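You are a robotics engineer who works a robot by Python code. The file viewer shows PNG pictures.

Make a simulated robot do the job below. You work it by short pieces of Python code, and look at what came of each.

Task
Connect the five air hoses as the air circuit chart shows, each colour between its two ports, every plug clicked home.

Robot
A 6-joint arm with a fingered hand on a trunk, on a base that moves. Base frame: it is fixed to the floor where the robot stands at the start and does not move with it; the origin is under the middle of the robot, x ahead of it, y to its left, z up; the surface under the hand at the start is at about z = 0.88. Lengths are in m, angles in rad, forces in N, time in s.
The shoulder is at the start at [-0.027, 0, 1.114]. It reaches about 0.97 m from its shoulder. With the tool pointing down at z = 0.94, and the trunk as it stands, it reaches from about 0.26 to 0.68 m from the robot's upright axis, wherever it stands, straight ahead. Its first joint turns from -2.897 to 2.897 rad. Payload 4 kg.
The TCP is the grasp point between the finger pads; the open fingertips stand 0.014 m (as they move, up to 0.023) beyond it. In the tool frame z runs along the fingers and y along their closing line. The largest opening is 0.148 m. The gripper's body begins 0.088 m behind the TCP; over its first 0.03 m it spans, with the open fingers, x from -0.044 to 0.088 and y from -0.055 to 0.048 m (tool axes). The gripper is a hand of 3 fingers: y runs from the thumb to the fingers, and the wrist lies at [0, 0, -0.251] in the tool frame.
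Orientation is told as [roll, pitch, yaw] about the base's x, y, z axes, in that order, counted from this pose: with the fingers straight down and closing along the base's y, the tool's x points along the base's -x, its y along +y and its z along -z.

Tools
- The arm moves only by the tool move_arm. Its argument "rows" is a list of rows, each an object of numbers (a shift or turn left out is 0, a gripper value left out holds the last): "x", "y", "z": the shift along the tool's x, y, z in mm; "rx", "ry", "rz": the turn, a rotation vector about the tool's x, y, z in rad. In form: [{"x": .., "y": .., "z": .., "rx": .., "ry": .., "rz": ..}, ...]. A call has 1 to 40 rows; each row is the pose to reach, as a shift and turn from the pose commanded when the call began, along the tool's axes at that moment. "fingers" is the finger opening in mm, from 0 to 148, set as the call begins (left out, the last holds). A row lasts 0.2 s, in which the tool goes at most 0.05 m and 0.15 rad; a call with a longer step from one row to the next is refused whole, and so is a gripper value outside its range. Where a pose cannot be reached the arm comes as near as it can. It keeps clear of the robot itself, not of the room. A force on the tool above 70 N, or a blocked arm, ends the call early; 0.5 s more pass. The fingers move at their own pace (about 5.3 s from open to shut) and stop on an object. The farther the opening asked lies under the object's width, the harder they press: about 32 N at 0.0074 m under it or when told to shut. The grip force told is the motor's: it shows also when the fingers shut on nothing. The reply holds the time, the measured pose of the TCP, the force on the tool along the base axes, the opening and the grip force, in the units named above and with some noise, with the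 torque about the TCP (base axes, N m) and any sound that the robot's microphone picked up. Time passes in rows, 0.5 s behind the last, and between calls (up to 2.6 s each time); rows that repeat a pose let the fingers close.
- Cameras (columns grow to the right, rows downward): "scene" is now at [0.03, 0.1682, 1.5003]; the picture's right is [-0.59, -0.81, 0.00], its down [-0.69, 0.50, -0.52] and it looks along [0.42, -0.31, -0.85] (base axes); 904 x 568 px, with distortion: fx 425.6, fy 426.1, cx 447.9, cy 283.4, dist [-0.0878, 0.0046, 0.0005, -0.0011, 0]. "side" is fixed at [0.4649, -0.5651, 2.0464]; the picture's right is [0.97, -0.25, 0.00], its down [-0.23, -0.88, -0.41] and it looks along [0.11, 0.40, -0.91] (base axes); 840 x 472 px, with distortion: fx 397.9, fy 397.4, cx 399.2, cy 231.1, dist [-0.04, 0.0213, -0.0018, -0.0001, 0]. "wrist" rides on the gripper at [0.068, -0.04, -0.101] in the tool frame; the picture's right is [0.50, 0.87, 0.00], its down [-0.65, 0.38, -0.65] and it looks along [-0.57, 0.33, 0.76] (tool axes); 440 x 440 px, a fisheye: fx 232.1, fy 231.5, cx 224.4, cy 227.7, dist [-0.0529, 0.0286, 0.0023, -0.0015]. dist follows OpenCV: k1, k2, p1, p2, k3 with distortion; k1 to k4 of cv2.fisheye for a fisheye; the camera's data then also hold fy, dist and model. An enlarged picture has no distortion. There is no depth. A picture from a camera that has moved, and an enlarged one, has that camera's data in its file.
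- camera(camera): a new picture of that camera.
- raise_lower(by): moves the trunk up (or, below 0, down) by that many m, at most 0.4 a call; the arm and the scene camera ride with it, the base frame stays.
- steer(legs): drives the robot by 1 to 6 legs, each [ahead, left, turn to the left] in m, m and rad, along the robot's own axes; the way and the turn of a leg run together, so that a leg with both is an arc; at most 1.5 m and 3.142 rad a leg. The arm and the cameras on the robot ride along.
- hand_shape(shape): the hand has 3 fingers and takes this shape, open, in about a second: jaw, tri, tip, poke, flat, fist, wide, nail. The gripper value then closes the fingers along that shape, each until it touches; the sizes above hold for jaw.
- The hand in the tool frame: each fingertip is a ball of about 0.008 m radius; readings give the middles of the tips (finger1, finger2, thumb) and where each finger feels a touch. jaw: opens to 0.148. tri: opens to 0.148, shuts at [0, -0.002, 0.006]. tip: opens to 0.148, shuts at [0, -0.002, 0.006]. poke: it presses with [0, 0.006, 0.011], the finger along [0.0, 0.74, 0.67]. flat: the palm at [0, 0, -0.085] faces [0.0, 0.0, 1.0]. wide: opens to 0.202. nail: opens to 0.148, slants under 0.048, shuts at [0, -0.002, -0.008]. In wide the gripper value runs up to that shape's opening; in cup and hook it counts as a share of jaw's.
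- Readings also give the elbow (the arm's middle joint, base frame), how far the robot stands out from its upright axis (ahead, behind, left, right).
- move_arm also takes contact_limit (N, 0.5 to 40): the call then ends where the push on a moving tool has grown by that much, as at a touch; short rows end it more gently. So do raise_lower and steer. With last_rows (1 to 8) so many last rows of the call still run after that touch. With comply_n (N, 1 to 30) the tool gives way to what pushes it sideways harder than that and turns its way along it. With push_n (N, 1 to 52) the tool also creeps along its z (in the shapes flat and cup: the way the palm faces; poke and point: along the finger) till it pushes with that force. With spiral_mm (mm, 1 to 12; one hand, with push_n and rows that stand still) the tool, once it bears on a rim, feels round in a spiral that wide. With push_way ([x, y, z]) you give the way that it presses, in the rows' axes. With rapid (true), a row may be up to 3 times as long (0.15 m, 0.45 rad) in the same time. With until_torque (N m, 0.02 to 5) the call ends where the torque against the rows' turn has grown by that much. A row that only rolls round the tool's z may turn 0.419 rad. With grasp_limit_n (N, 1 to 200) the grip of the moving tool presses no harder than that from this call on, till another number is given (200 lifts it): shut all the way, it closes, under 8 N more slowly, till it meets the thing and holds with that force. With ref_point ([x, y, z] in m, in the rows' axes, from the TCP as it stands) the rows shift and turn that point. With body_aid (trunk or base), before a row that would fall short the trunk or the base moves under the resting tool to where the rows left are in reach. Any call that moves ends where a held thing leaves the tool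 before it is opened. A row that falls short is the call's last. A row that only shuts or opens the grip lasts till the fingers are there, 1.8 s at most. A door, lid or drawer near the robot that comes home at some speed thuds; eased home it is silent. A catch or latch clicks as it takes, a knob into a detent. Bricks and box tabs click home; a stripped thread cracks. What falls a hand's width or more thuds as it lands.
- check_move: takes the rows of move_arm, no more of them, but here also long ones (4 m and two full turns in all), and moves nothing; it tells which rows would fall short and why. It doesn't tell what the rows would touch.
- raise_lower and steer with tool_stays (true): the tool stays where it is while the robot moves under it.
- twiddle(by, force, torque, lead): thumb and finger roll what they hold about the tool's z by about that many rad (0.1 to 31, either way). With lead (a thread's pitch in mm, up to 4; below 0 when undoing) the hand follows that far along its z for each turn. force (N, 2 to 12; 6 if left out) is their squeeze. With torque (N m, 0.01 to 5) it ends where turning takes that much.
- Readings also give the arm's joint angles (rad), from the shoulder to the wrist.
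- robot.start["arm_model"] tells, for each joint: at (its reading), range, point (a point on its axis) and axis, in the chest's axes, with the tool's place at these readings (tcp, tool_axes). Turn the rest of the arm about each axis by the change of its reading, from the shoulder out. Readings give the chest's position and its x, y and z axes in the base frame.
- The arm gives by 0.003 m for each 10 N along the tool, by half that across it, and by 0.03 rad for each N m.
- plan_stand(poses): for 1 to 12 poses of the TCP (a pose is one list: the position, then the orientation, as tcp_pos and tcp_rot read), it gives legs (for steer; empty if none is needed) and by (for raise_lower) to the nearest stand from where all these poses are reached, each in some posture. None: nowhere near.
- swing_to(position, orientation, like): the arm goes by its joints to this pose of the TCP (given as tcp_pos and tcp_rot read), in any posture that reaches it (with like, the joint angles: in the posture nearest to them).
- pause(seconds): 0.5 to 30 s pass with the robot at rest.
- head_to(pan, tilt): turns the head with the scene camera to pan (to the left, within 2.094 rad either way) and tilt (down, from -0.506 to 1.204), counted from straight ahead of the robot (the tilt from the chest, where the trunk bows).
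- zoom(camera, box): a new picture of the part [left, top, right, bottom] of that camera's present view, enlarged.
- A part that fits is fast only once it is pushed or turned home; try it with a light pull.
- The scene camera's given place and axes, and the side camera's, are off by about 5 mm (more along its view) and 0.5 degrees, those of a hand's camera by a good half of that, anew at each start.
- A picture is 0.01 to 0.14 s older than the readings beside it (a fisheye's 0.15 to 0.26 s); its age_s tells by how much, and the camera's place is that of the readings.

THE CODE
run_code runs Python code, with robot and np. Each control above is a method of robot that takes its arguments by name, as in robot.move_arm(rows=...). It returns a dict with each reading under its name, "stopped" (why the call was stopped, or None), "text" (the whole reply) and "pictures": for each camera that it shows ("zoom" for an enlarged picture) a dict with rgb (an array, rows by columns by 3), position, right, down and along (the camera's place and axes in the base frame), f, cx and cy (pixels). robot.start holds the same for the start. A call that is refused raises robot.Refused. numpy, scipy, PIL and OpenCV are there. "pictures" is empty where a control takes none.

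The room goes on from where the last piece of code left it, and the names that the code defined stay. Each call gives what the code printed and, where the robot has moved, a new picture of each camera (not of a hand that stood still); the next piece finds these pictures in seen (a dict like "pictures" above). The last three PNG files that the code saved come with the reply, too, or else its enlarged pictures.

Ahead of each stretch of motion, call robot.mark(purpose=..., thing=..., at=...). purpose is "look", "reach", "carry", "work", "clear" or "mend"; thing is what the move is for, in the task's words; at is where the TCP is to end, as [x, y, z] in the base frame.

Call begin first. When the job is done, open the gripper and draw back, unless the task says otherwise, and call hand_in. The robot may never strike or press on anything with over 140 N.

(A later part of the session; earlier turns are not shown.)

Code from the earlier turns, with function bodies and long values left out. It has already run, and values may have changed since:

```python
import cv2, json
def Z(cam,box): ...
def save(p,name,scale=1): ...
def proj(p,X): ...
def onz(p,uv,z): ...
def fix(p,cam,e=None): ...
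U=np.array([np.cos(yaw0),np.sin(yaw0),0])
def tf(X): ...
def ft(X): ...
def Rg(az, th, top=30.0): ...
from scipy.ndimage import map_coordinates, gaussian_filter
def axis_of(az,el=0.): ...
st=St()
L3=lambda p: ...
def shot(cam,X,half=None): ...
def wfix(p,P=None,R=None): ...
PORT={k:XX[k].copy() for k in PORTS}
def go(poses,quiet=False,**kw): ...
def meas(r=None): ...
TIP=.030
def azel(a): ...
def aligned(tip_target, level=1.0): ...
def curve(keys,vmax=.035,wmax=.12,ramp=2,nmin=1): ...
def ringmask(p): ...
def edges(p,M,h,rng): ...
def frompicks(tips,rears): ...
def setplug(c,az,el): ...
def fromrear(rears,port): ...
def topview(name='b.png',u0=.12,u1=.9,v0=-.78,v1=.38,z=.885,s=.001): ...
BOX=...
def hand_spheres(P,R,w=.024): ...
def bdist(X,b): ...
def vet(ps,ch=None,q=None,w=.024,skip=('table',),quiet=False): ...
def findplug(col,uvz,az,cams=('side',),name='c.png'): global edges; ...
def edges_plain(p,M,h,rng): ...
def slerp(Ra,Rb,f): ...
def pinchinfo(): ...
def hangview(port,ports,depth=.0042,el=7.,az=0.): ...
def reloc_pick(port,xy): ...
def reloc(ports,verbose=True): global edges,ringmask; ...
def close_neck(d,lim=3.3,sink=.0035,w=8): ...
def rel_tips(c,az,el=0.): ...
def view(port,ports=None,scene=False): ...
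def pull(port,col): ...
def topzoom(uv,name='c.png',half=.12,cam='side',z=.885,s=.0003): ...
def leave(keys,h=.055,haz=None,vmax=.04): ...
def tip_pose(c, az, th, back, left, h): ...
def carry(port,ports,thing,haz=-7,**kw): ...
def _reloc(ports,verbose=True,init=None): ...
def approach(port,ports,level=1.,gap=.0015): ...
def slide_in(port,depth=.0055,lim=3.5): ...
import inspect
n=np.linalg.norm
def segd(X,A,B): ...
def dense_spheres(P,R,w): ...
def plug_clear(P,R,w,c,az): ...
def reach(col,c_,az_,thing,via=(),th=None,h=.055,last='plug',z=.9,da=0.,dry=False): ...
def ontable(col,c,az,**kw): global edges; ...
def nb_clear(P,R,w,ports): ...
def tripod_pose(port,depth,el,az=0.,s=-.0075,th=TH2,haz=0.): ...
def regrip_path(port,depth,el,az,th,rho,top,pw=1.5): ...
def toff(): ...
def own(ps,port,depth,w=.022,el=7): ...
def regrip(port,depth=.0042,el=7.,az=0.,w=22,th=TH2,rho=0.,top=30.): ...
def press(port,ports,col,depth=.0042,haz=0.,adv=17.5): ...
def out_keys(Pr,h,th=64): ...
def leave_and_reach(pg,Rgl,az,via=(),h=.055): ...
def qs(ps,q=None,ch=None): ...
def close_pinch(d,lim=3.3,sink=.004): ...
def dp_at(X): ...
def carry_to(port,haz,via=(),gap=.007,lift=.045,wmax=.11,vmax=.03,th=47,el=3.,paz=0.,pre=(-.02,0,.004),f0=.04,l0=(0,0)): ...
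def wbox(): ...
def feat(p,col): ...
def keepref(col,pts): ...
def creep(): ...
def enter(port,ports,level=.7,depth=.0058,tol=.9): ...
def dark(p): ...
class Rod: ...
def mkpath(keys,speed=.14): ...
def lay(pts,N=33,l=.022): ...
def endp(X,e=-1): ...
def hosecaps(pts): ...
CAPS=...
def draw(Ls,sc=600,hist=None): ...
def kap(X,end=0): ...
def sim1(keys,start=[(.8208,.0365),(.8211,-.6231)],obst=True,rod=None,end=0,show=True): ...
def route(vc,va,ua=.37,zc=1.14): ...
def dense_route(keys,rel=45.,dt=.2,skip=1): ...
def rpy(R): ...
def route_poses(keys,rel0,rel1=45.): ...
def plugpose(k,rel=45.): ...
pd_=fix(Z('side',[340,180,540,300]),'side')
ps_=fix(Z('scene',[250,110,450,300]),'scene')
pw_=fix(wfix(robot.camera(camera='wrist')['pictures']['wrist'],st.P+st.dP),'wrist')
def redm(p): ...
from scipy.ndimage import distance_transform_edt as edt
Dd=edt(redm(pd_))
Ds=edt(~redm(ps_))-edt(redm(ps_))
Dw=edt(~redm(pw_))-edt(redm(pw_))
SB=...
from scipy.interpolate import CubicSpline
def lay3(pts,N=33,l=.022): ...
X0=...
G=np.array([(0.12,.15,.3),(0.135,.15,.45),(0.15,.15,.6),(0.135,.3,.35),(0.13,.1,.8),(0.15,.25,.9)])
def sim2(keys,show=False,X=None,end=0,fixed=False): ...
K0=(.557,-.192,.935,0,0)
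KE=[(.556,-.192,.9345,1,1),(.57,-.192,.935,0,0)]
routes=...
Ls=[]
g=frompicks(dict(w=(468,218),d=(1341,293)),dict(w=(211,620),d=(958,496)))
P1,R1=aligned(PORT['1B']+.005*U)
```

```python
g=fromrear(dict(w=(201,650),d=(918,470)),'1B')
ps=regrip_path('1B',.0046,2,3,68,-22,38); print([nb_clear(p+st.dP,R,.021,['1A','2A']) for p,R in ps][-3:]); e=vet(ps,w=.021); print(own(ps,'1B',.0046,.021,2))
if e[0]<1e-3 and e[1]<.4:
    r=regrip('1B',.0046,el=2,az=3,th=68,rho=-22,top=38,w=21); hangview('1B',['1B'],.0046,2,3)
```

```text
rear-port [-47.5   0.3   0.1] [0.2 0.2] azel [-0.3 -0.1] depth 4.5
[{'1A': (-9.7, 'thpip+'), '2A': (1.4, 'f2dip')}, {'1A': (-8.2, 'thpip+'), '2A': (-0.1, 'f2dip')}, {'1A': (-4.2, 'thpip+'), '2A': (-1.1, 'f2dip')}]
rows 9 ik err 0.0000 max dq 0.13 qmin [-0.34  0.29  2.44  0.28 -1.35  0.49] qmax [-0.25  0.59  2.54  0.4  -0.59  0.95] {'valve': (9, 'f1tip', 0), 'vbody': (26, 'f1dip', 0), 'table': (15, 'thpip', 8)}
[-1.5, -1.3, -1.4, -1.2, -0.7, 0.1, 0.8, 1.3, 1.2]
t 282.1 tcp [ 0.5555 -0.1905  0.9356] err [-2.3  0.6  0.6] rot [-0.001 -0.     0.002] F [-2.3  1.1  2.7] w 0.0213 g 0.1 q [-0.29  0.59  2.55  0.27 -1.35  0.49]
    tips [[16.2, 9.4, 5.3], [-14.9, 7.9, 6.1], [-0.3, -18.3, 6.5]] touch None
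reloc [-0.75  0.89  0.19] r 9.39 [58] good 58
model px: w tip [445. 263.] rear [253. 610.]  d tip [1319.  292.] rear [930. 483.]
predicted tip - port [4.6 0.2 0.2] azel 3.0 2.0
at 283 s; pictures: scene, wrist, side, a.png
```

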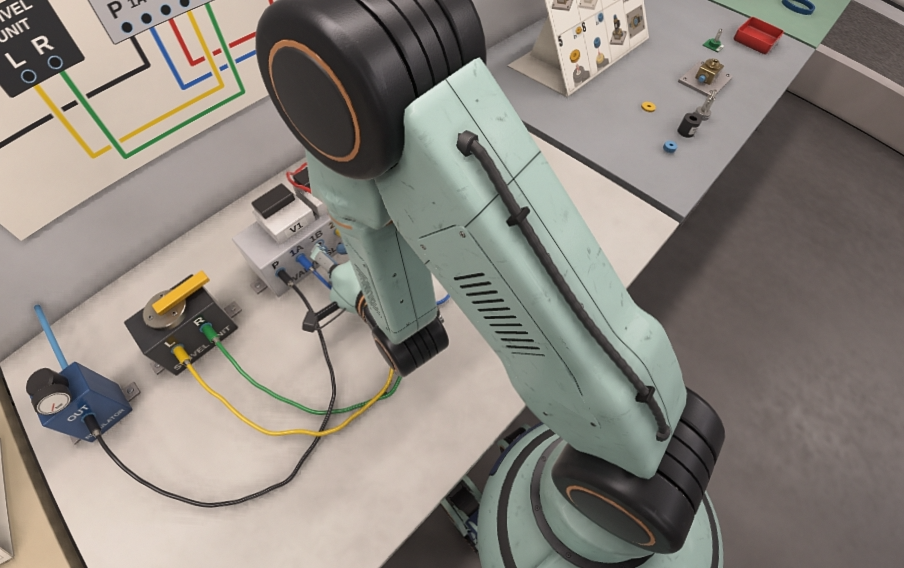

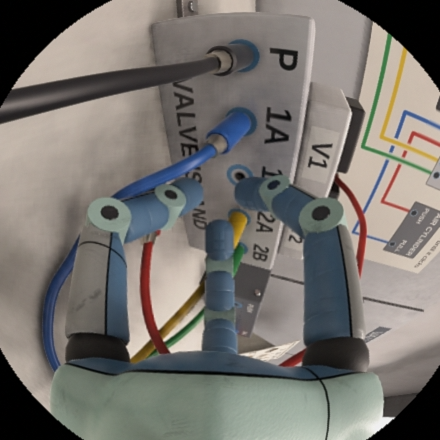

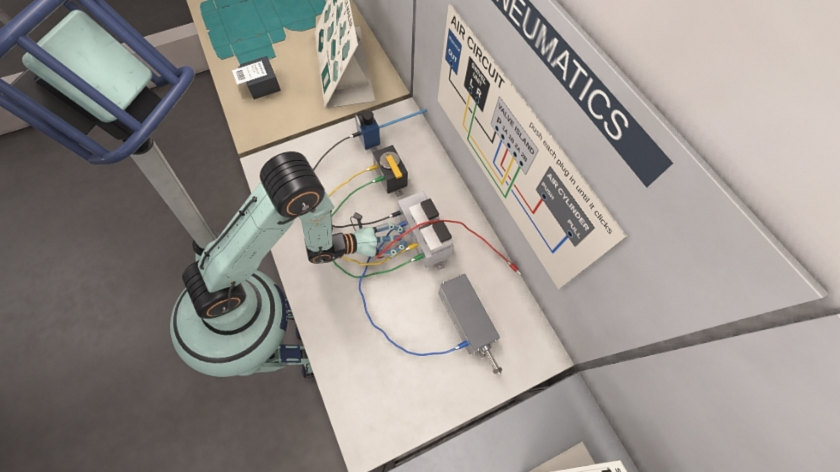

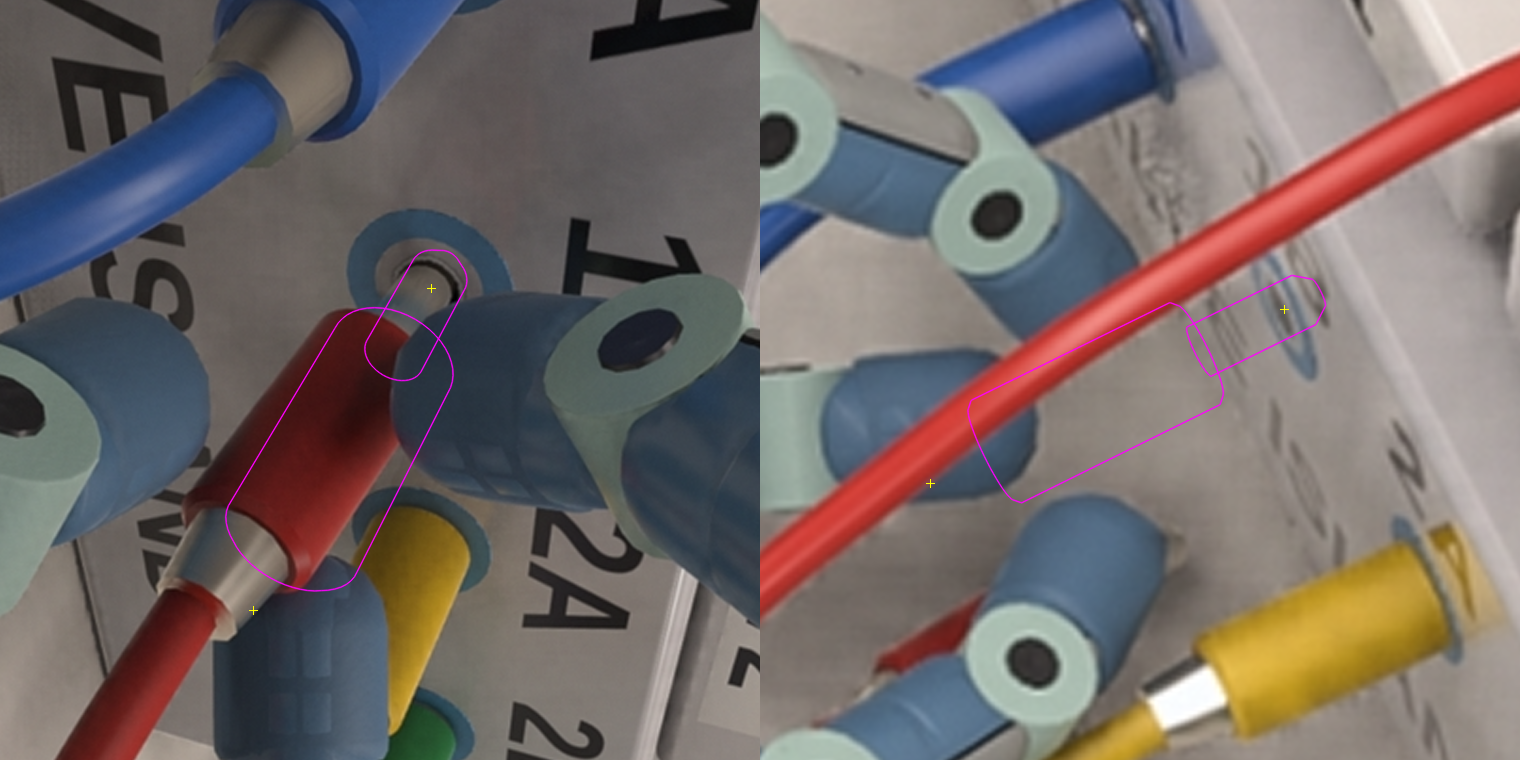

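```python
def hose3d(box_d=[340,180,540,300],box_s=[200,110,450,330],step=24,show=True):
    pd_=fix(Z('side',box_d),'side'); ps_=fix(Z('scene',box_s),'scene'); pw_=fix(wfix(robot.camera(camera='wrist')['pictures']['wrist'],st.P+st.dP),'wrist')
    if show: save(np.asarray(pd_['rgb']).astype(np.uint8),'a.png'); save(np.asarray(ps_['rgb']).astype(np.uint8),'b.png')
    Dd=edt(redm(pd_)); Ds=edt(~redm(ps_))-edt(redm(ps_)); Dw=edt(~redm(pw_))-edt(redm(pw_)); res=[]
    for x in range(20,Dd.shape[1],step):
        col=gaussian_filter(Dd[:,x],1); ys=[y for y in range(2,len(col)-2) if col[y]>2 and col[y]>=col[y-1] and col[y]>col[y+1]]
        for y in ys:
            zs=np.arange(.88,1.09,.001); X=np.array([onz(pd_,(x,y),z) for z in zs]); out=[]
            for p,D in ((ps_,Ds),(pw_,Dw)):
                s=gaussian_filter(map_coordinates(D,proj(p,X)[:,::-1].T,order=1,cval=99),1.2)
                out.append([tf(X[j]).round(4).tolist() for j in range(1,len(s)-1) if s[j]<-.5 and s[j]<=s[j-1] and s[j]<s[j+1]])
            if out[0] or out[1]: print(x,y,'scene',out[0],'wrist',out[1])
    return pw_
pw_=hose3d(box_d=[340,190,480,290],step=40)
save(np.hstack([cv2.resize(np.asarray(pw_['rgb']).astype(np.uint8),(660,660),interpolation=cv2.INTER_CUBIC),cv2.resize(np.asarray(Z('side',[385,205,425,245])['rgb']).astype(np.uint8),(1175,660))]),'c.png')
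```

```text
300 284 scene [] wrist [[0.502, -0.2018, 0.918]]
420 190 scene [] wrist [[0.5764, -0.2202, 1.033]]
460 167 scene [] wrist [[0.604, -0.2173, 1.035]]
500 153 scene [[0.6317, -0.2159, 1.028]] wrist [[0.6317, -0.2159, 1.028]]
540 148 scene [[0.6597, -0.2165, 1.012], [0.6507, -0.229, 1.043]] wrist [[0.6597, -0.2165, 1.012]]
580 144 scene [[0.6869, -0.2195, 1.0], [0.6823, -0.2254, 1.015]] wrist []
620 150 scene [[0.7129, -0.2273, 0.984]] wrist [[0.701, -0.2411, 1.02]]
660 157 scene [[0.7387, -0.2365, 0.969]] wrist [[0.7187, -0.2575, 1.026], [0.7131, -0.2634, 1.042]]
700 191 scene [[0.7692, -0.2504, 0.917], [0.7602, -0.2588, 0.942]] wrist [[0.7088, -0.307, 1.084]]
740 217 scene [[0.7819, -0.2797, 0.923]] wrist []
at 285 s; pictures: a.png, b.png, c.png
```

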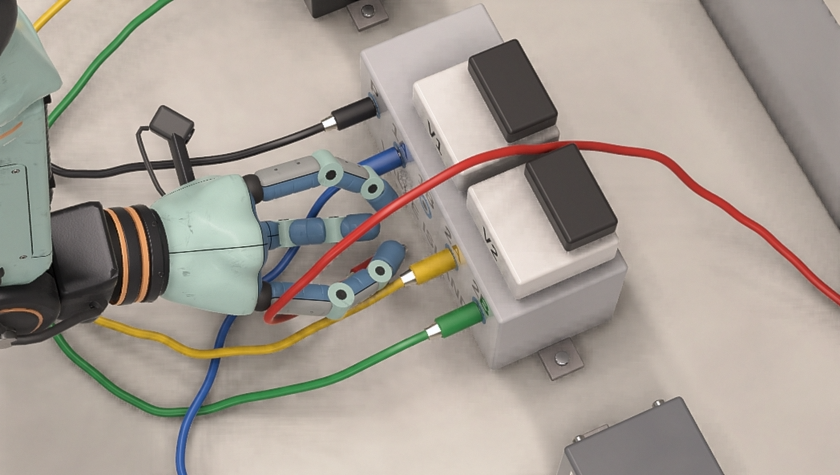

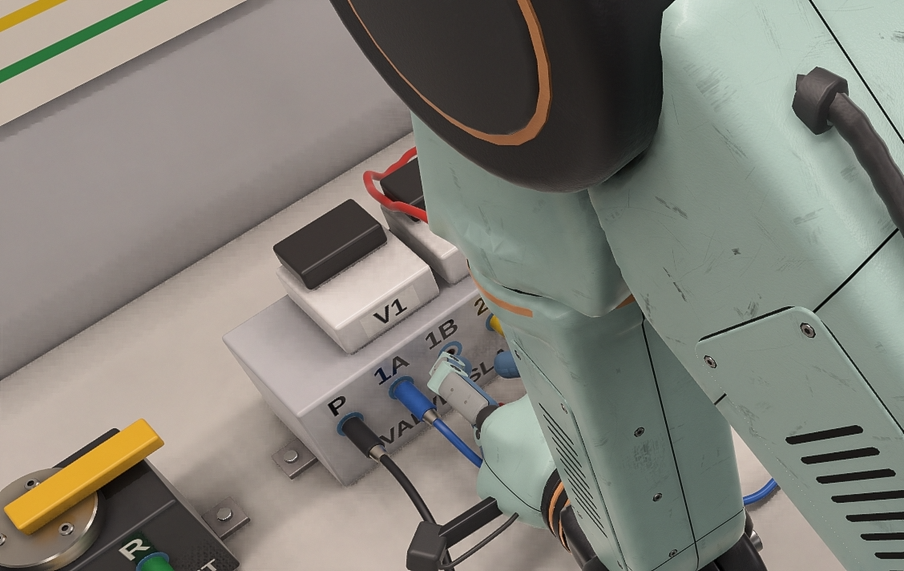

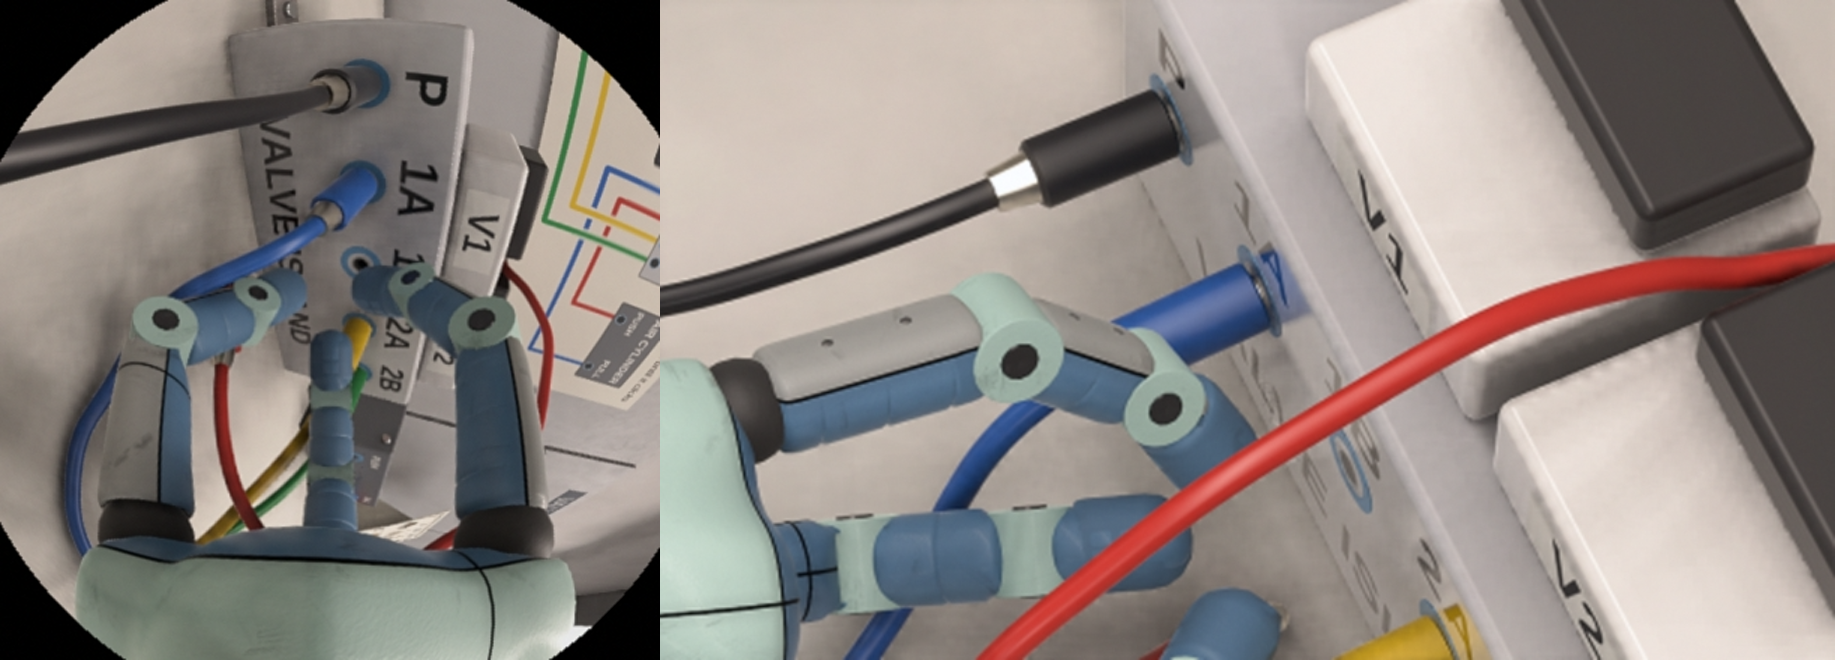

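```python
P_=st.P.copy()
ps=curve([(P_+ft([0,.008,.028]),slerp(st.R,Rg(0,60),.55)),(P_+ft([-.002,.06,.045]),Rg(-2,60)),(ft([.555,-.115,1.04]),Rg(0,64))],vmax=.02,wmax=.11,ramp=2); e=vet(ps,w=.021)
if e[0]<1e-3:
    robot.mark(purpose='mend',thing='red hose caught between the valve coils',at=L3(ft([.595,-.215,1.035])))
    r=go(ps+[ps[-1]]); st.rho,st.top=0.,30.; st.dP=meas(r)[0]-st.P+ft([.001,.001,0])
```

```text
rows 11 ik err 0.0000 max dq 0.10 qmin [-0.46  0.14  2.53  0.21 -1.32  0.52] qmax [-0.28  0.56  2.56  0.39 -0.83  0.91] {'valve': (16, 'f1tip', 2), 'table': (20, 'thpip', 0)}
t 287.3 tcp [ 0.5569 -0.1165  1.0385] err [ 1.9 -1.5 -1.5] rot [-0.004 -0.     0.003] F [-0.4  0.7  0.7] w 0.0212 g 0.1 q [-0.46  0.15  2.55  0.38 -0.83  0.84]
    tips [[16.2, 9.4, 5.3], [-15.7, 9.0, 5.0], [0.0, -18.0, 6.4]] touch None
at 287 s; pictures: scene, wrist, side
```

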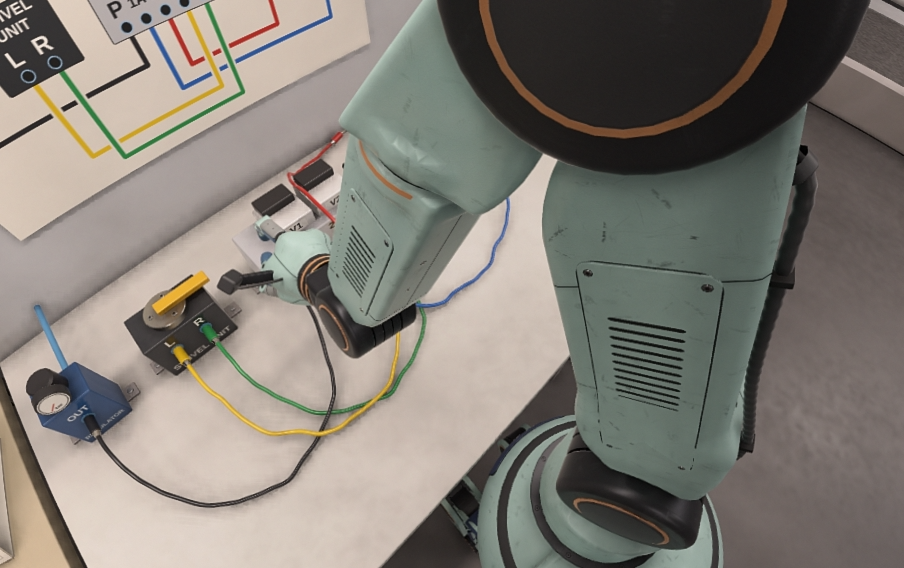

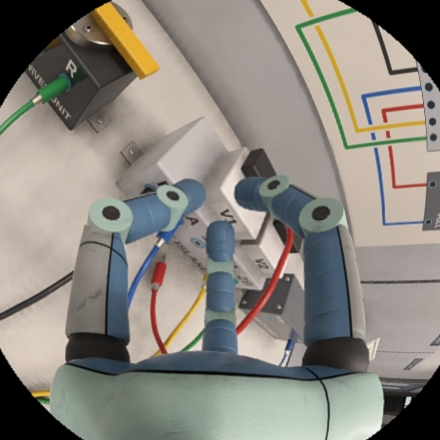

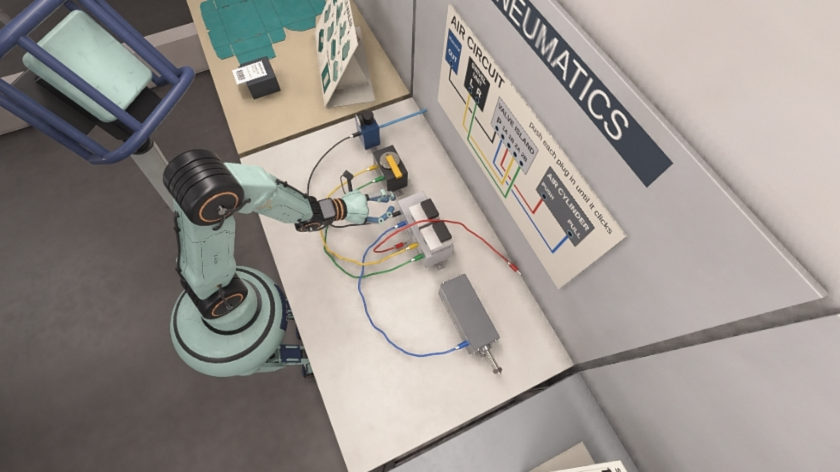

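```python
pw_=hose3d(box_d=[340,190,480,290],step=30)
save(np.asarray(Z('side',[380,203,440,268])['rgb']).astype(np.uint8),'c.png')
```

```text
260 273 scene [] wrist [[0.4775, -0.1987, 0.955]]
290 248 scene [] wrist [[0.5037, -0.1836, 0.937]]
290 290 scene [] wrist [[0.494, -0.2044, 0.922]]
320 281 scene [] wrist [[0.5164, -0.2003, 0.905]]
350 202 scene [] wrist [[0.553, -0.1675, 0.931], [0.5369, -0.2064, 1.024]]
350 263 scene [] wrist [[0.5247, -0.2328, 0.999]]
380 187 scene [[0.5562, -0.2073, 1.03]] wrist [[0.5562, -0.2073, 1.03]]
380 258 scene [] wrist [[0.5617, -0.1957, 0.889], [0.542, -0.2384, 1.002]]
410 171 scene [[0.576, -0.2069, 1.034]] wrist [[0.5763, -0.2064, 1.033]]
440 158 scene [[0.5955, -0.2074, 1.036]] wrist [[0.5957, -0.2069, 1.035]]
470 148 scene [[0.6149, -0.2084, 1.035]] wrist [[0.6152, -0.208, 1.034]]
500 144 scene [[0.6343, -0.2105, 1.028], [0.623, -0.228, 1.07]] wrist []
530 145 scene [[0.6539, -0.2137, 1.016], [0.6448, -0.2268, 1.048]] wrist []
560 144 scene [[0.6739, -0.2167, 1.006], [0.6678, -0.2247, 1.026]] wrist []
590 146 scene [[0.6932, -0.2217, 0.996], [0.6891, -0.2268, 1.009]] wrist []
620 152 scene [[0.7126, -0.2282, 0.983]] wrist []
650 156 scene [[0.7312, -0.2355, 0.975]] wrist []
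680 175 scene [[0.7546, -0.2427, 0.94], [0.7492, -0.248, 0.955]] wrist []
710 198 scene [[0.7775, -0.2532, 0.904], [0.7659, -0.2639, 0.936]] wrist []
740 219 scene [[0.7812, -0.2809, 0.923]] wrist []
770 240 scene [[0.7958, -0.2988, 0.912]] wrist []
800 267 scene [[0.8085, -0.3207, 0.901]] wrist []
830 294 scene [[0.8199, -0.3434, 0.893]] wrist []
at 287 s; pictures: a.png, b.png, c.png
```

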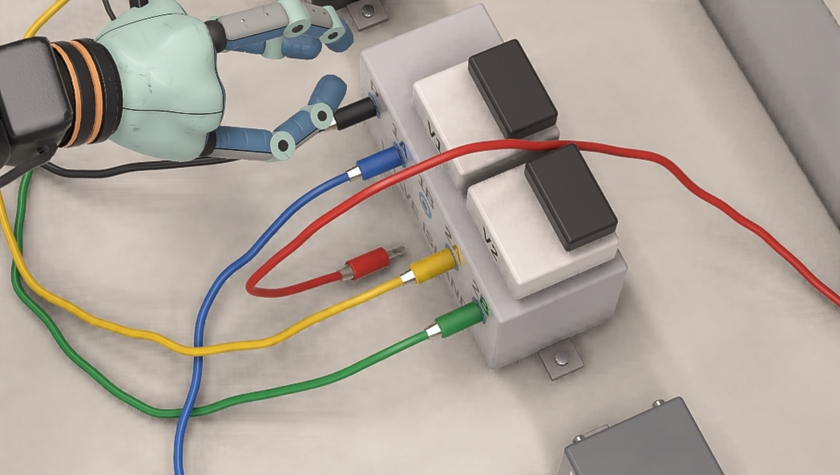

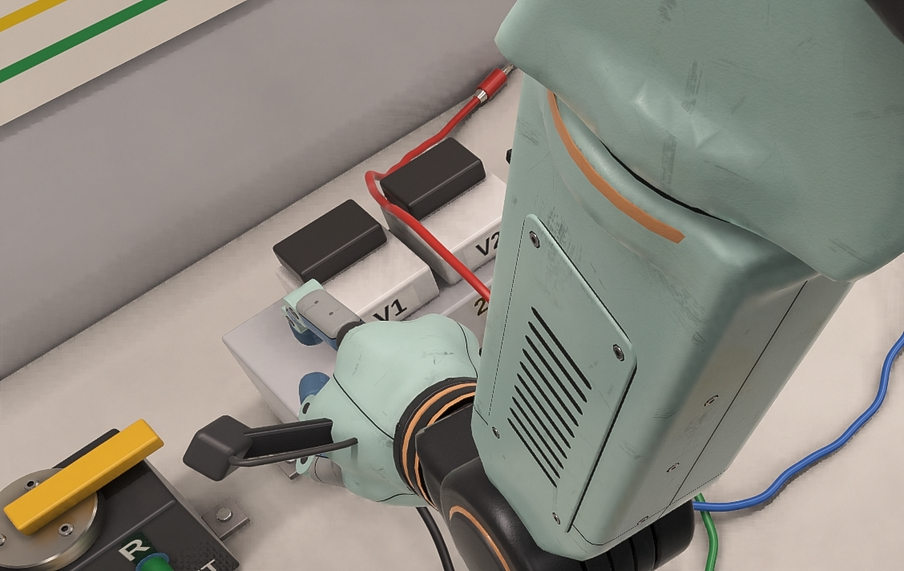

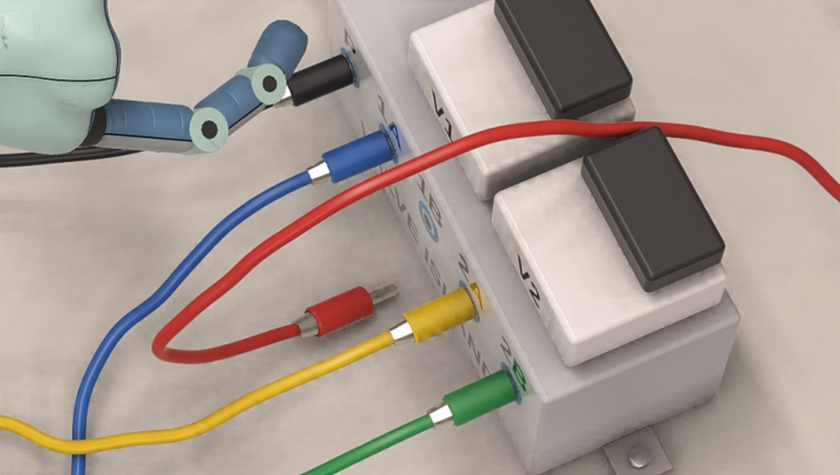

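```python
import textwrap
src=textwrap.dedent(inspect.getsource(Rod.run)).replace("idx=[0,1,2] if end==0 else [-1,-2,-3]","idx=[0,1,2] if end==0 else [-1,-2,-3] if end==-1 else [end+1,end,end-1]")
ns={}; exec(src,globals(),ns); Rod.run=ns['run']
X0=lay3([(.579,-.196,.886),(.557,-.196,.889),(.536,-.197,.895),(.516,-.200,.905),(.494,-.204,.922),(.4775,-.201,.955),(.494,-.204,.996),(.537,-.206,1.024),(.576,-.207,1.034),(.615,-.208,1.034),(.654,-.214,1.016),(.693,-.222,.996),(.731,-.2355,.972),(.766,-.264,.936),(.796,-.299,.912),(.82,-.343,.893),(.838,-.395,.888),(.843,-.417,.888)])
print(X0[12:16])
def simmid(keys,m=13):
    rod=Rod([X0]*len(G),*G.T); rod.caps=CAPS; p,T=mkpath(keys); L=rod.run(p,T+.5,end=m); L2=rod.run(None,1.5)
    for i in range(1,len(L),2): print('  ',p(i*.3)[0].round(2),'rL',np.median(L[i,:,0],0).round(2),'rR',np.median(L[i,:,-1],0).round(2))
    print('   rL',[endp(X,0)[[0,1,3]].tolist() for X in L2[-1]],'\n   rR',[endp(X)[[0,1,3]].tolist() for X in L2[-1]],'umin',L2[-1,:,:,0].min().round(3)); return np.concatenate([L,L2])
M0=(.598,-.207,1.035,0,0)
routes={'a':[M0,(.605,-.21,1.15,-3,-5),(.60,-.27,1.36,-25,-5),(.48,-.30,1.36,-35,-5),(.30,-.40,1.28,-75,-5),(.27,-.33,1.12,-84,-8),(.255,-.22,.94,-85,-8)],
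'b':[M0,(.605,-.21,1.15,-3,-5),(.60,-.27,1.36,-25,-5),(.48,-.30,1.36,-35,-5),(.31,-.40,1.28,-70,-5),(.275,-.33,1.10,-80,-15),(.26,-.24,.94,-82,-10)]}
Ls=[]
for k,v in routes.items(): print(k); Ls.append(simmid(v))
draw(Ls)
```

```text
length 0.6826425575042615 33
[[ 0.5706 -0.2069  1.0331]
 [ 0.5925 -0.2071  1.0357]
 [ 0.6144 -0.208   1.0341]
 [ 0.6349 -0.2105  1.0264]]
a
   [ 0.6  -0.21  1.08] rL [ 0.58 -0.2   0.89] rR [ 0.85 -0.44  0.89]
   [ 0.6  -0.21  1.16] rL [ 0.41 -0.21  0.98] rR [ 0.83 -0.39  0.89]
   [ 0.6  -0.23  1.26] rL [ 0.46 -0.2   1.05] rR [ 0.73 -0.25  0.9 ]
   [ 0.6  -0.26  1.35] rL [ 0.46 -0.2   1.14] rR [ 0.72 -0.29  0.98]
   [ 0.57 -0.28  1.36] rL [ 0.45 -0.2   1.15] rR [ 0.7  -0.33  1.  ]
   [ 0.48 -0.3   1.36] rL [ 0.35 -0.21  1.15] rR [ 0.59 -0.36  0.99]
   [ 0.39 -0.35  1.34] rL [ 0.3  -0.22  1.13] rR [ 0.5  -0.42  0.98]
   [ 0.32 -0.39  1.31] rL [ 0.27 -0.24  1.1 ] rR [ 0.39 -0.5   0.94]
   [ 0.29 -0.4   1.26] rL [ 0.26 -0.24  1.05] rR [ 0.32 -0.52  0.89]
   [ 0.28 -0.36  1.18] rL [ 0.26 -0.2   0.97] rR [ 0.32 -0.52  0.89]
   [ 0.27 -0.32  1.1 ] rL [ 0.25 -0.16  0.89] rR [ 0.32 -0.53  0.89]
   [ 0.26 -0.28  1.02] rL [ 0.25 -0.14  0.88] rR [ 0.34 -0.63  0.89]
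   [ 0.26 -0.23  0.95] rL [ 0.25 -0.15  0.89] rR [ 0.33 -0.63  0.89]
   [ 0.26 -0.22  0.94] rL [ 0.25 -0.15  0.89] rR [ 0.33 -0.62  0.89]
   rL [[0.232, -0.067, 53.0], [0.232, 0.046, 94.0], [0.231, 0.045, 94.0], [0.242, -0.139, 34.0], [0.227, -0.023, 49.0], [0.23, -0.148, 29.0]] 
   rR [[0.348, -0.595, -27.0], [0.328, -0.606, -77.0], [0.322, -0.608, -78.0], [0.34, -0.595, -18.0], [0.288, -0.612, -66.0], [0.286, -0.606, -26.0]] umin 0.047
b
   [ 0.6  -0.21  1.08] rL [ 0.58 -0.2   0.89] rR [ 0.85 -0.44  0.89]
   [ 0.6  -0.21  1.16] rL [ 0.41 -0.21  0.98] rR [ 0.83 -0.39  0.89]
   [ 0.6  -0.23  1.26] rL [ 0.46 -0.2   1.05] rR [ 0.73 -0.25  0.9 ]
   [ 0.6  -0.26  1.35] rL [ 0.46 -0.2   1.14] rR [ 0.72 -0.29  0.98]
   [ 0.57 -0.28  1.36] rL [ 0.45 -0.2   1.15] rR [ 0.7  -0.33  1.  ]
   [ 0.48 -0.3   1.36] rL [ 0.35 -0.21  1.15] rR [ 0.59 -0.36  0.99]
   [ 0.4  -0.35  1.34] rL [ 0.3  -0.22  1.13] rR [ 0.5  -0.42  0.98]
   [ 0.33 -0.39  1.3 ] rL [ 0.26 -0.25  1.09] rR [ 0.4  -0.5   0.93]
   [ 0.3  -0.39  1.25] rL [ 0.25 -0.24  1.04] rR [ 0.34 -0.52  0.89]
   [ 0.28 -0.36  1.17] rL [ 0.25 -0.2   0.97] rR [ 0.34 -0.52  0.89]
   [ 0.27 -0.32  1.09] rL [ 0.25 -0.16  0.89] rR [ 0.34 -0.53  0.89]
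   [ 0.27 -0.28  1.01] rL [ 0.23 -0.09  0.89] rR [ 0.37 -0.65  0.89]
   [ 0.26 -0.24  0.94] rL [ 0.23 -0.05  0.89] rR [ 0.36 -0.64  0.89]
   [ 0.26 -0.24  0.94] rL [ 0.23 -0.05  0.89] rR [ 0.36 -0.64  0.89]
   rL [[0.218, 0.023, 98.0], [0.218, 0.023, 98.0], [0.219, 0.023, 98.0], [0.199, -0.095, 159.0], [0.225, 0.008, 119.0], [0.251, -0.146, 32.0]] 
   rR [[0.37, -0.617, -70.0], [0.354, -0.621, -73.0], [0.347, -0.623, -75.0], [0.369, -0.638, -103.0], [0.316, -0.629, -99.0], [0.315, -0.621, -22.0]] umin 0.085
at 287 s; pictures: b.png
```

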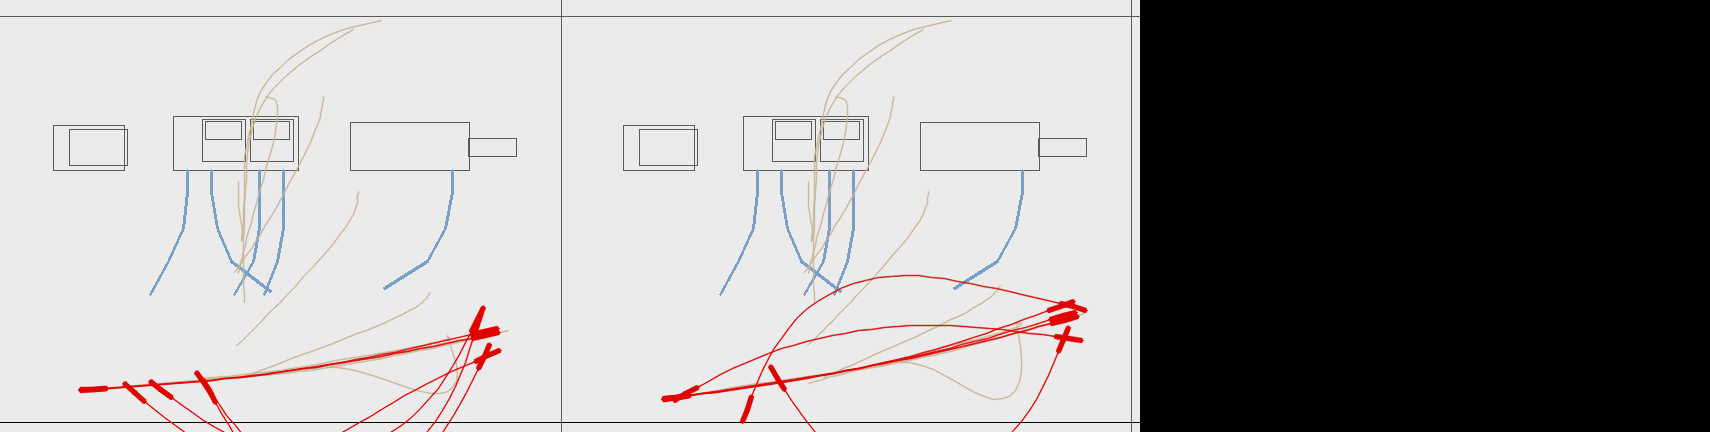

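```python
pre=[M0,(.605,-.21,1.15,-3,-5),(.60,-.29,1.36,-25,-10),(.48,-.32,1.37,-35,-15)]
routes={'a':pre+[(.36,-.52,1.33,-68,-28),(.33,-.49,1.22,-76,-36),(.29,-.36,1.08,-80,-36),(.265,-.25,.975,-83,-25),(.26,-.23,.93,-84,-14)],
'b':pre+[(.34,-.50,1.33,-72,-25),(.31,-.47,1.22,-80,-30),(.28,-.35,1.08,-83,-30),(.262,-.25,.975,-85,-25),(.26,-.235,.93,-85,-20)],
'c':pre+[(.34,-.50,1.33,-72,-30),(.31,-.47,1.22,-80,-42),(.28,-.35,1.08,-83,-42),(.262,-.25,.975,-85,-35),(.26,-.235,.93,-85,-22)]}
Ls=[]
for k,v in routes.items(): print(k); Ls.append(simmid(v))
draw(Ls); topview('c.png')
```

```text
a
   [ 0.6  -0.21  1.08] rL [ 0.58 -0.2   0.89] rR [ 0.85 -0.44  0.89]
   [ 0.6  -0.21  1.16] rL [ 0.41 -0.21  0.98] rR [ 0.83 -0.39  0.89]
   [ 0.6  -0.24  1.26] rL [ 0.46 -0.2   1.05] rR [ 0.74 -0.27  0.89]
   [ 0.6  -0.27  1.34] rL [ 0.46 -0.22  1.13] rR [ 0.72 -0.3   0.97]
   [ 0.58 -0.3   1.36] rL [ 0.45 -0.22  1.16] rR [ 0.7  -0.35  0.99]
   [ 0.48 -0.32  1.37] rL [ 0.34 -0.22  1.18] rR [ 0.59 -0.37  0.99]
   [ 0.43 -0.39  1.36] rL [ 0.32 -0.25  1.18] rR [ 0.52 -0.43  0.98]
   [ 0.39 -0.48  1.35] rL [ 0.3  -0.33  1.17] rR [ 0.45 -0.55  0.96]
   [ 0.36 -0.52  1.32] rL [ 0.29 -0.35  1.15] rR [ 0.4  -0.62  0.93]
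   [ 0.33 -0.5   1.24] rL [ 0.29 -0.31  1.08] rR [ 0.38 -0.61  0.88]
   [ 0.32 -0.46  1.17] rL [ 0.28 -0.28  1.01] rR [ 0.38 -0.61  0.88]
   [ 0.3  -0.4   1.11] rL [ 0.26 -0.21  0.95] rR [ 0.39 -0.68  0.89]
   [ 0.28 -0.33  1.06] rL [ 0.25 -0.15  0.9 ] rR [ 0.38 -0.68  0.89]
   [ 0.27 -0.27  1.  ] rL [ 0.24 -0.07  0.89] rR [ 0.37 -0.65  0.89]
   [ 0.26 -0.23  0.93] rL [ 0.24 -0.03  0.89] rR [ 0.36 -0.63  0.89]
   [ 0.26 -0.23  0.93] rL [ 0.24 -0.03  0.89] rR [ 0.36 -0.63  0.89]
   rL [[0.228, 0.034, 96.0], [0.229, 0.034, 95.0], [0.229, 0.034, 95.0], [0.239, -0.147, 37.0], [0.232, 0.021, 86.0], [0.223, -0.108, 45.0]] 
   rR [[0.364, -0.61, -71.0], [0.356, -0.611, -73.0], [0.359, -0.611, -72.0], [0.365, -0.613, -20.0], [0.345, -0.619, -65.0], [0.345, -0.62, -34.0]] umin 0.098
b
   [ 0.6  -0.21  1.08] rL [ 0.58 -0.2   0.89] rR [ 0.85 -0.44  0.89]
   [ 0.6  -0.21  1.16] rL [ 0.41 -0.21  0.98] rR [ 0.83 -0.39  0.89]
   [ 0.6  -0.24  1.26] rL [ 0.46 -0.2   1.05] rR [ 0.74 -0.27  0.89]
   [ 0.6  -0.27  1.34] rL [ 0.46 -0.22  1.13] rR [ 0.72 -0.3   0.97]
   [ 0.58 -0.3   1.36] rL [ 0.45 -0.22  1.16] rR [ 0.7  -0.35  0.99]
   [ 0.48 -0.32  1.37] rL [ 0.35 -0.22  1.18] rR [ 0.59 -0.37  0.99]
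   [ 0.42 -0.38  1.36] rL [ 0.31 -0.25  1.18] rR [ 0.51 -0.43  0.98]
   [ 0.37 -0.47  1.35] rL [ 0.29 -0.31  1.17] rR [ 0.43 -0.54  0.96]
   [ 0.33 -0.5   1.32] rL [ 0.28 -0.33  1.14] rR [ 0.37 -0.6   0.93]
   [ 0.31 -0.48  1.23] rL [ 0.28 -0.29  1.07] rR [ 0.35 -0.6   0.89]
   [ 0.3  -0.43  1.17] rL [ 0.27 -0.26  1.  ] rR [ 0.35 -0.6   0.88]
   [ 0.28 -0.37  1.1 ] rL [ 0.26 -0.2   0.94] rR [ 0.36 -0.65  0.89]
   [ 0.27 -0.31  1.05] rL [ 0.25 -0.14  0.89] rR [ 0.35 -0.67  0.89]
   [ 0.26 -0.26  0.99] rL [ 0.25 -0.06  0.89] rR [ 0.34 -0.64  0.89]
   [ 0.26 -0.24  0.93] rL [ 0.24 -0.04  0.89] rR [ 0.34 -0.64  0.89]
   [ 0.26 -0.24  0.93] rL [ 0.24 -0.04  0.89] rR [ 0.34 -0.64  0.89]
   rL [[0.239, 0.03, 93.0], [0.238, 0.031, 93.0], [0.237, 0.031, 93.0], [0.243, -0.163, 33.0], [0.24, 0.007, 74.0], [0.237, -0.128, 48.0]] 
   rR [[0.346, -0.619, -74.0], [0.337, -0.62, -76.0], [0.338, -0.62, -76.0], [0.344, -0.618, -19.0], [0.318, -0.629, -69.0], [0.321, -0.632, -24.0]] umin 0.084
c
   [ 0.6  -0.21  1.08] rL [ 0.58 -0.2   0.89] rR [ 0.85 -0.44  0.89]
   [ 0.6  -0.21  1.16] rL [ 0.41 -0.21  0.98] rR [ 0.83 -0.39  0.89]
   [ 0.6  -0.24  1.26] rL [ 0.46 -0.2   1.05] rR [ 0.74 -0.27  0.89]
   [ 0.6  -0.27  1.34] rL [ 0.46 -0.22  1.13] rR [ 0.72 -0.3   0.97]
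   [ 0.58 -0.3   1.36] rL [ 0.45 -0.22  1.16] rR [ 0.7  -0.35  0.99]
   [ 0.48 -0.32  1.37] rL [ 0.35 -0.22  1.18] rR [ 0.59 -0.37  0.99]
   [ 0.42 -0.38  1.36] rL [ 0.31 -0.25  1.18] rR [ 0.51 -0.43  0.98]
   [ 0.37 -0.47  1.35] rL [ 0.29 -0.31  1.17] rR [ 0.43 -0.54  0.96]
   [ 0.33 -0.5   1.32] rL [ 0.28 -0.33  1.15] rR [ 0.37 -0.6   0.93]
   [ 0.31 -0.48  1.23] rL [ 0.28 -0.29  1.09] rR [ 0.35 -0.59  0.89]
   [ 0.3  -0.43  1.17] rL [ 0.27 -0.25  1.02] rR [ 0.35 -0.59  0.89]
   [ 0.28 -0.37  1.1 ] rL [ 0.26 -0.19  0.96] rR [ 0.35 -0.68  0.89]
   [ 0.27 -0.31  1.05] rL [ 0.25 -0.13  0.9 ] rR [ 0.35 -0.67  0.89]
   [ 0.26 -0.26  0.99] rL [ 0.24 -0.02  0.89] rR [ 0.34 -0.64  0.89]
   [ 0.26 -0.24  0.93] rL [0.24 0.04 0.89] rR [ 0.34 -0.64  0.89]
   [ 0.26 -0.24  0.93] rL [0.24 0.04 0.89] rR [ 0.34 -0.64  0.89]
   rL [[0.239, 0.031, 93.0], [0.238, 0.032, 93.0], [0.238, 0.031, 93.0], [0.241, 0.03, 92.0], [0.238, 0.037, 97.0], [0.237, -0.126, 50.0]] 
   rR [[0.34, -0.619, -76.0], [0.332, -0.62, -77.0], [0.336, -0.62, -76.0], [0.343, -0.62, -75.0], [0.324, -0.607, -63.0], [0.32, -0.626, -18.0]] umin 0.096
at 287 s; pictures: b.png, c.png
```

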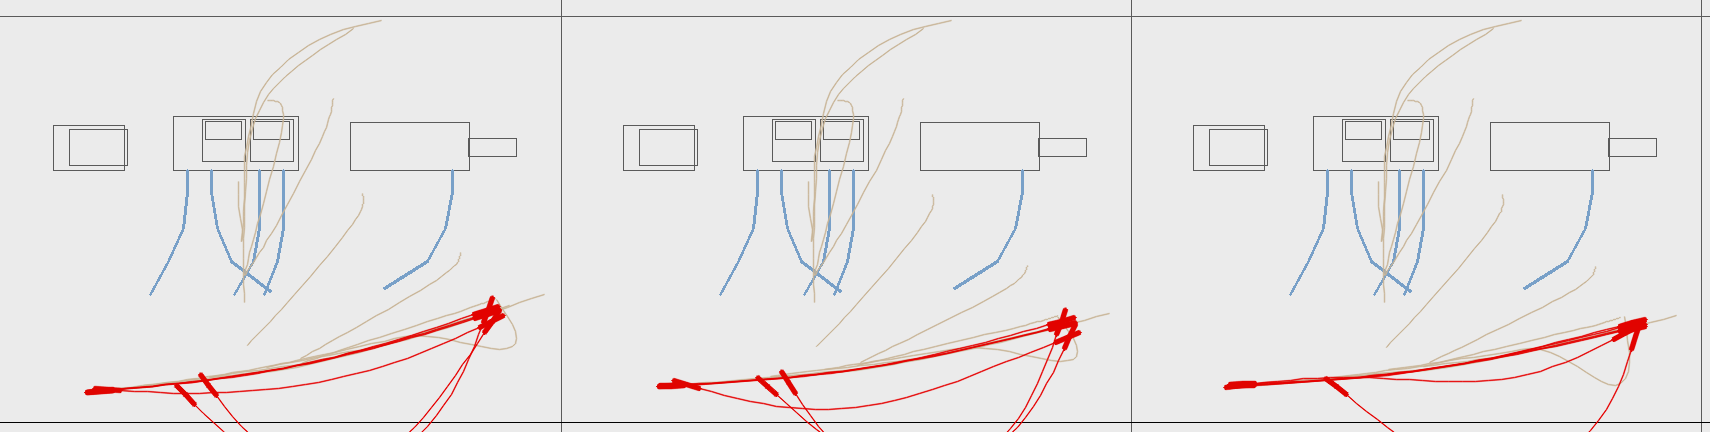

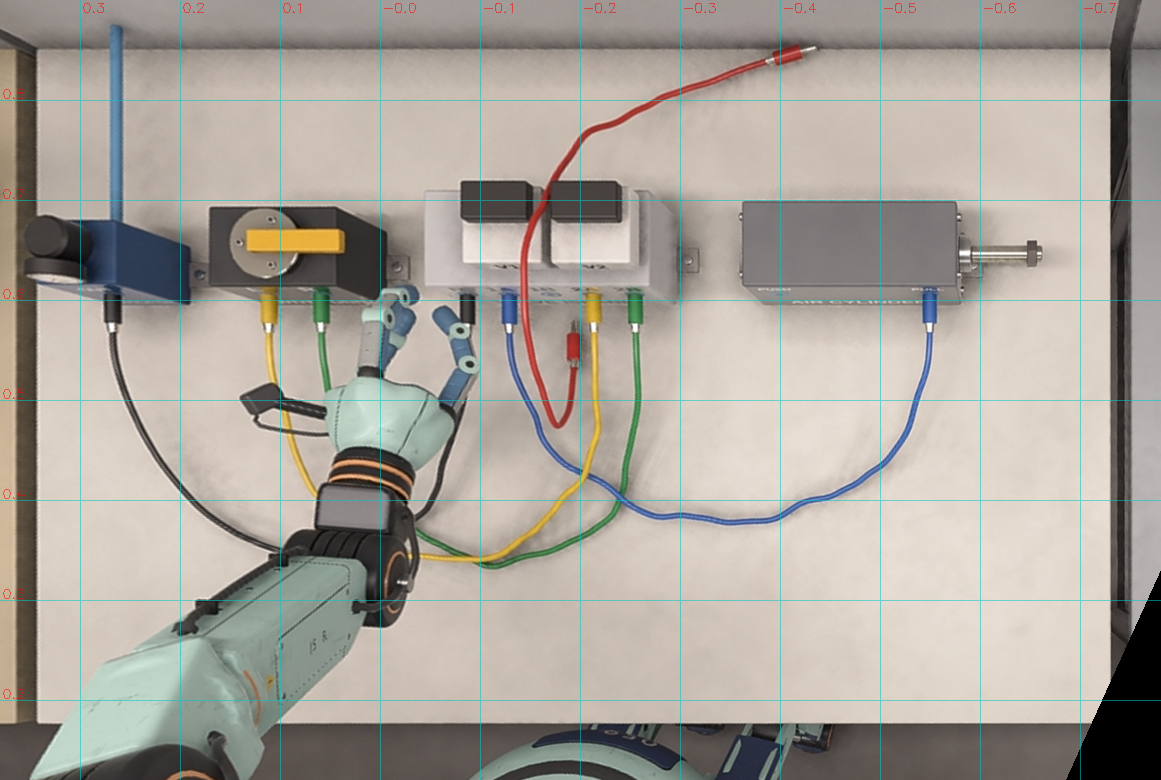

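```python
H=ft([.595,-.2072,1.0355]); Rh=Rg(-2,74); Ph=H-Rh@np.array([0,0,.0055])+ft([0,.001,.0005])
ps=curve([(ft([.568,-.135,1.08]),Rg(-1,68)),(Ph+ft([-.006,0,.04]),Rg(-2,73)),(Ph,Rh)],vmax=.025,wmax=.1,ramp=2); e=vet(ps)
if e[0]<1e-3:
    robot.mark(purpose='mend',thing='red hose: take its loop off the valves',at=L3(Ph))
    r=go(ps+[ps[-1]],fingers=26); st.dP=meas(r)[0]-st.P+ft([.001,.001,0])
    P=st.P+st.dP; pw=fix(wfix(Z('wrist',[150,125,300,275]),P),'wrist'); pd_=fix(shot('side',H,half=25),'side'); ims=[]
    for p in (pw,pd_):
        im=np.asarray(p['rgb']).astype(np.uint8).copy(); C=P+st.R@np.array([0,0,.0055])
        q=proj(p,np.array([C-.02*U,C,C+.02*U])).astype(np.int32); cv2.polylines(im,[q],False,(255,255,0),1); cv2.circle(im,tuple(map(int,q[1])),3,(255,255,0),1)
        for t in r['fingertips']: cv2.circle(im,tuple(map(int,proj(p,P+st.R@np.array(t)))),2,(255,255,255),-1)
        ims.append(cv2.resize(im,(int(im.shape[1]*660/im.shape[0]),660),interpolation=cv2.INTER_CUBIC))
    save(np.hstack(ims),'a.png')
```

```text
rows 9 ik err 0.0000 max dq 0.11 qmin [-0.46  0.06  2.53  0.03 -1.11  0.82] qmax [-0.16  0.29  2.54  0.4  -0.8   1.02] {'vbody': (23, 'thtip', 8)}
t 289.4 tcp [ 0.5907 -0.2063  1.0352] err [ 1.  -0.3 -2.3] rot [-0.     0.     0.001] F [ 0.2  0.5 -0.5] w 0.0264 g 0.1 q [-0.15  0.29  2.52  0.01 -1.11  1.02]
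    tips [[18.3, 9.8, 5.4], [-17.9, 10.0, 6.1], [0.2, -20.9, 5.7]] touch None
at 289 s; pictures: scene, wrist, side, a.png
```

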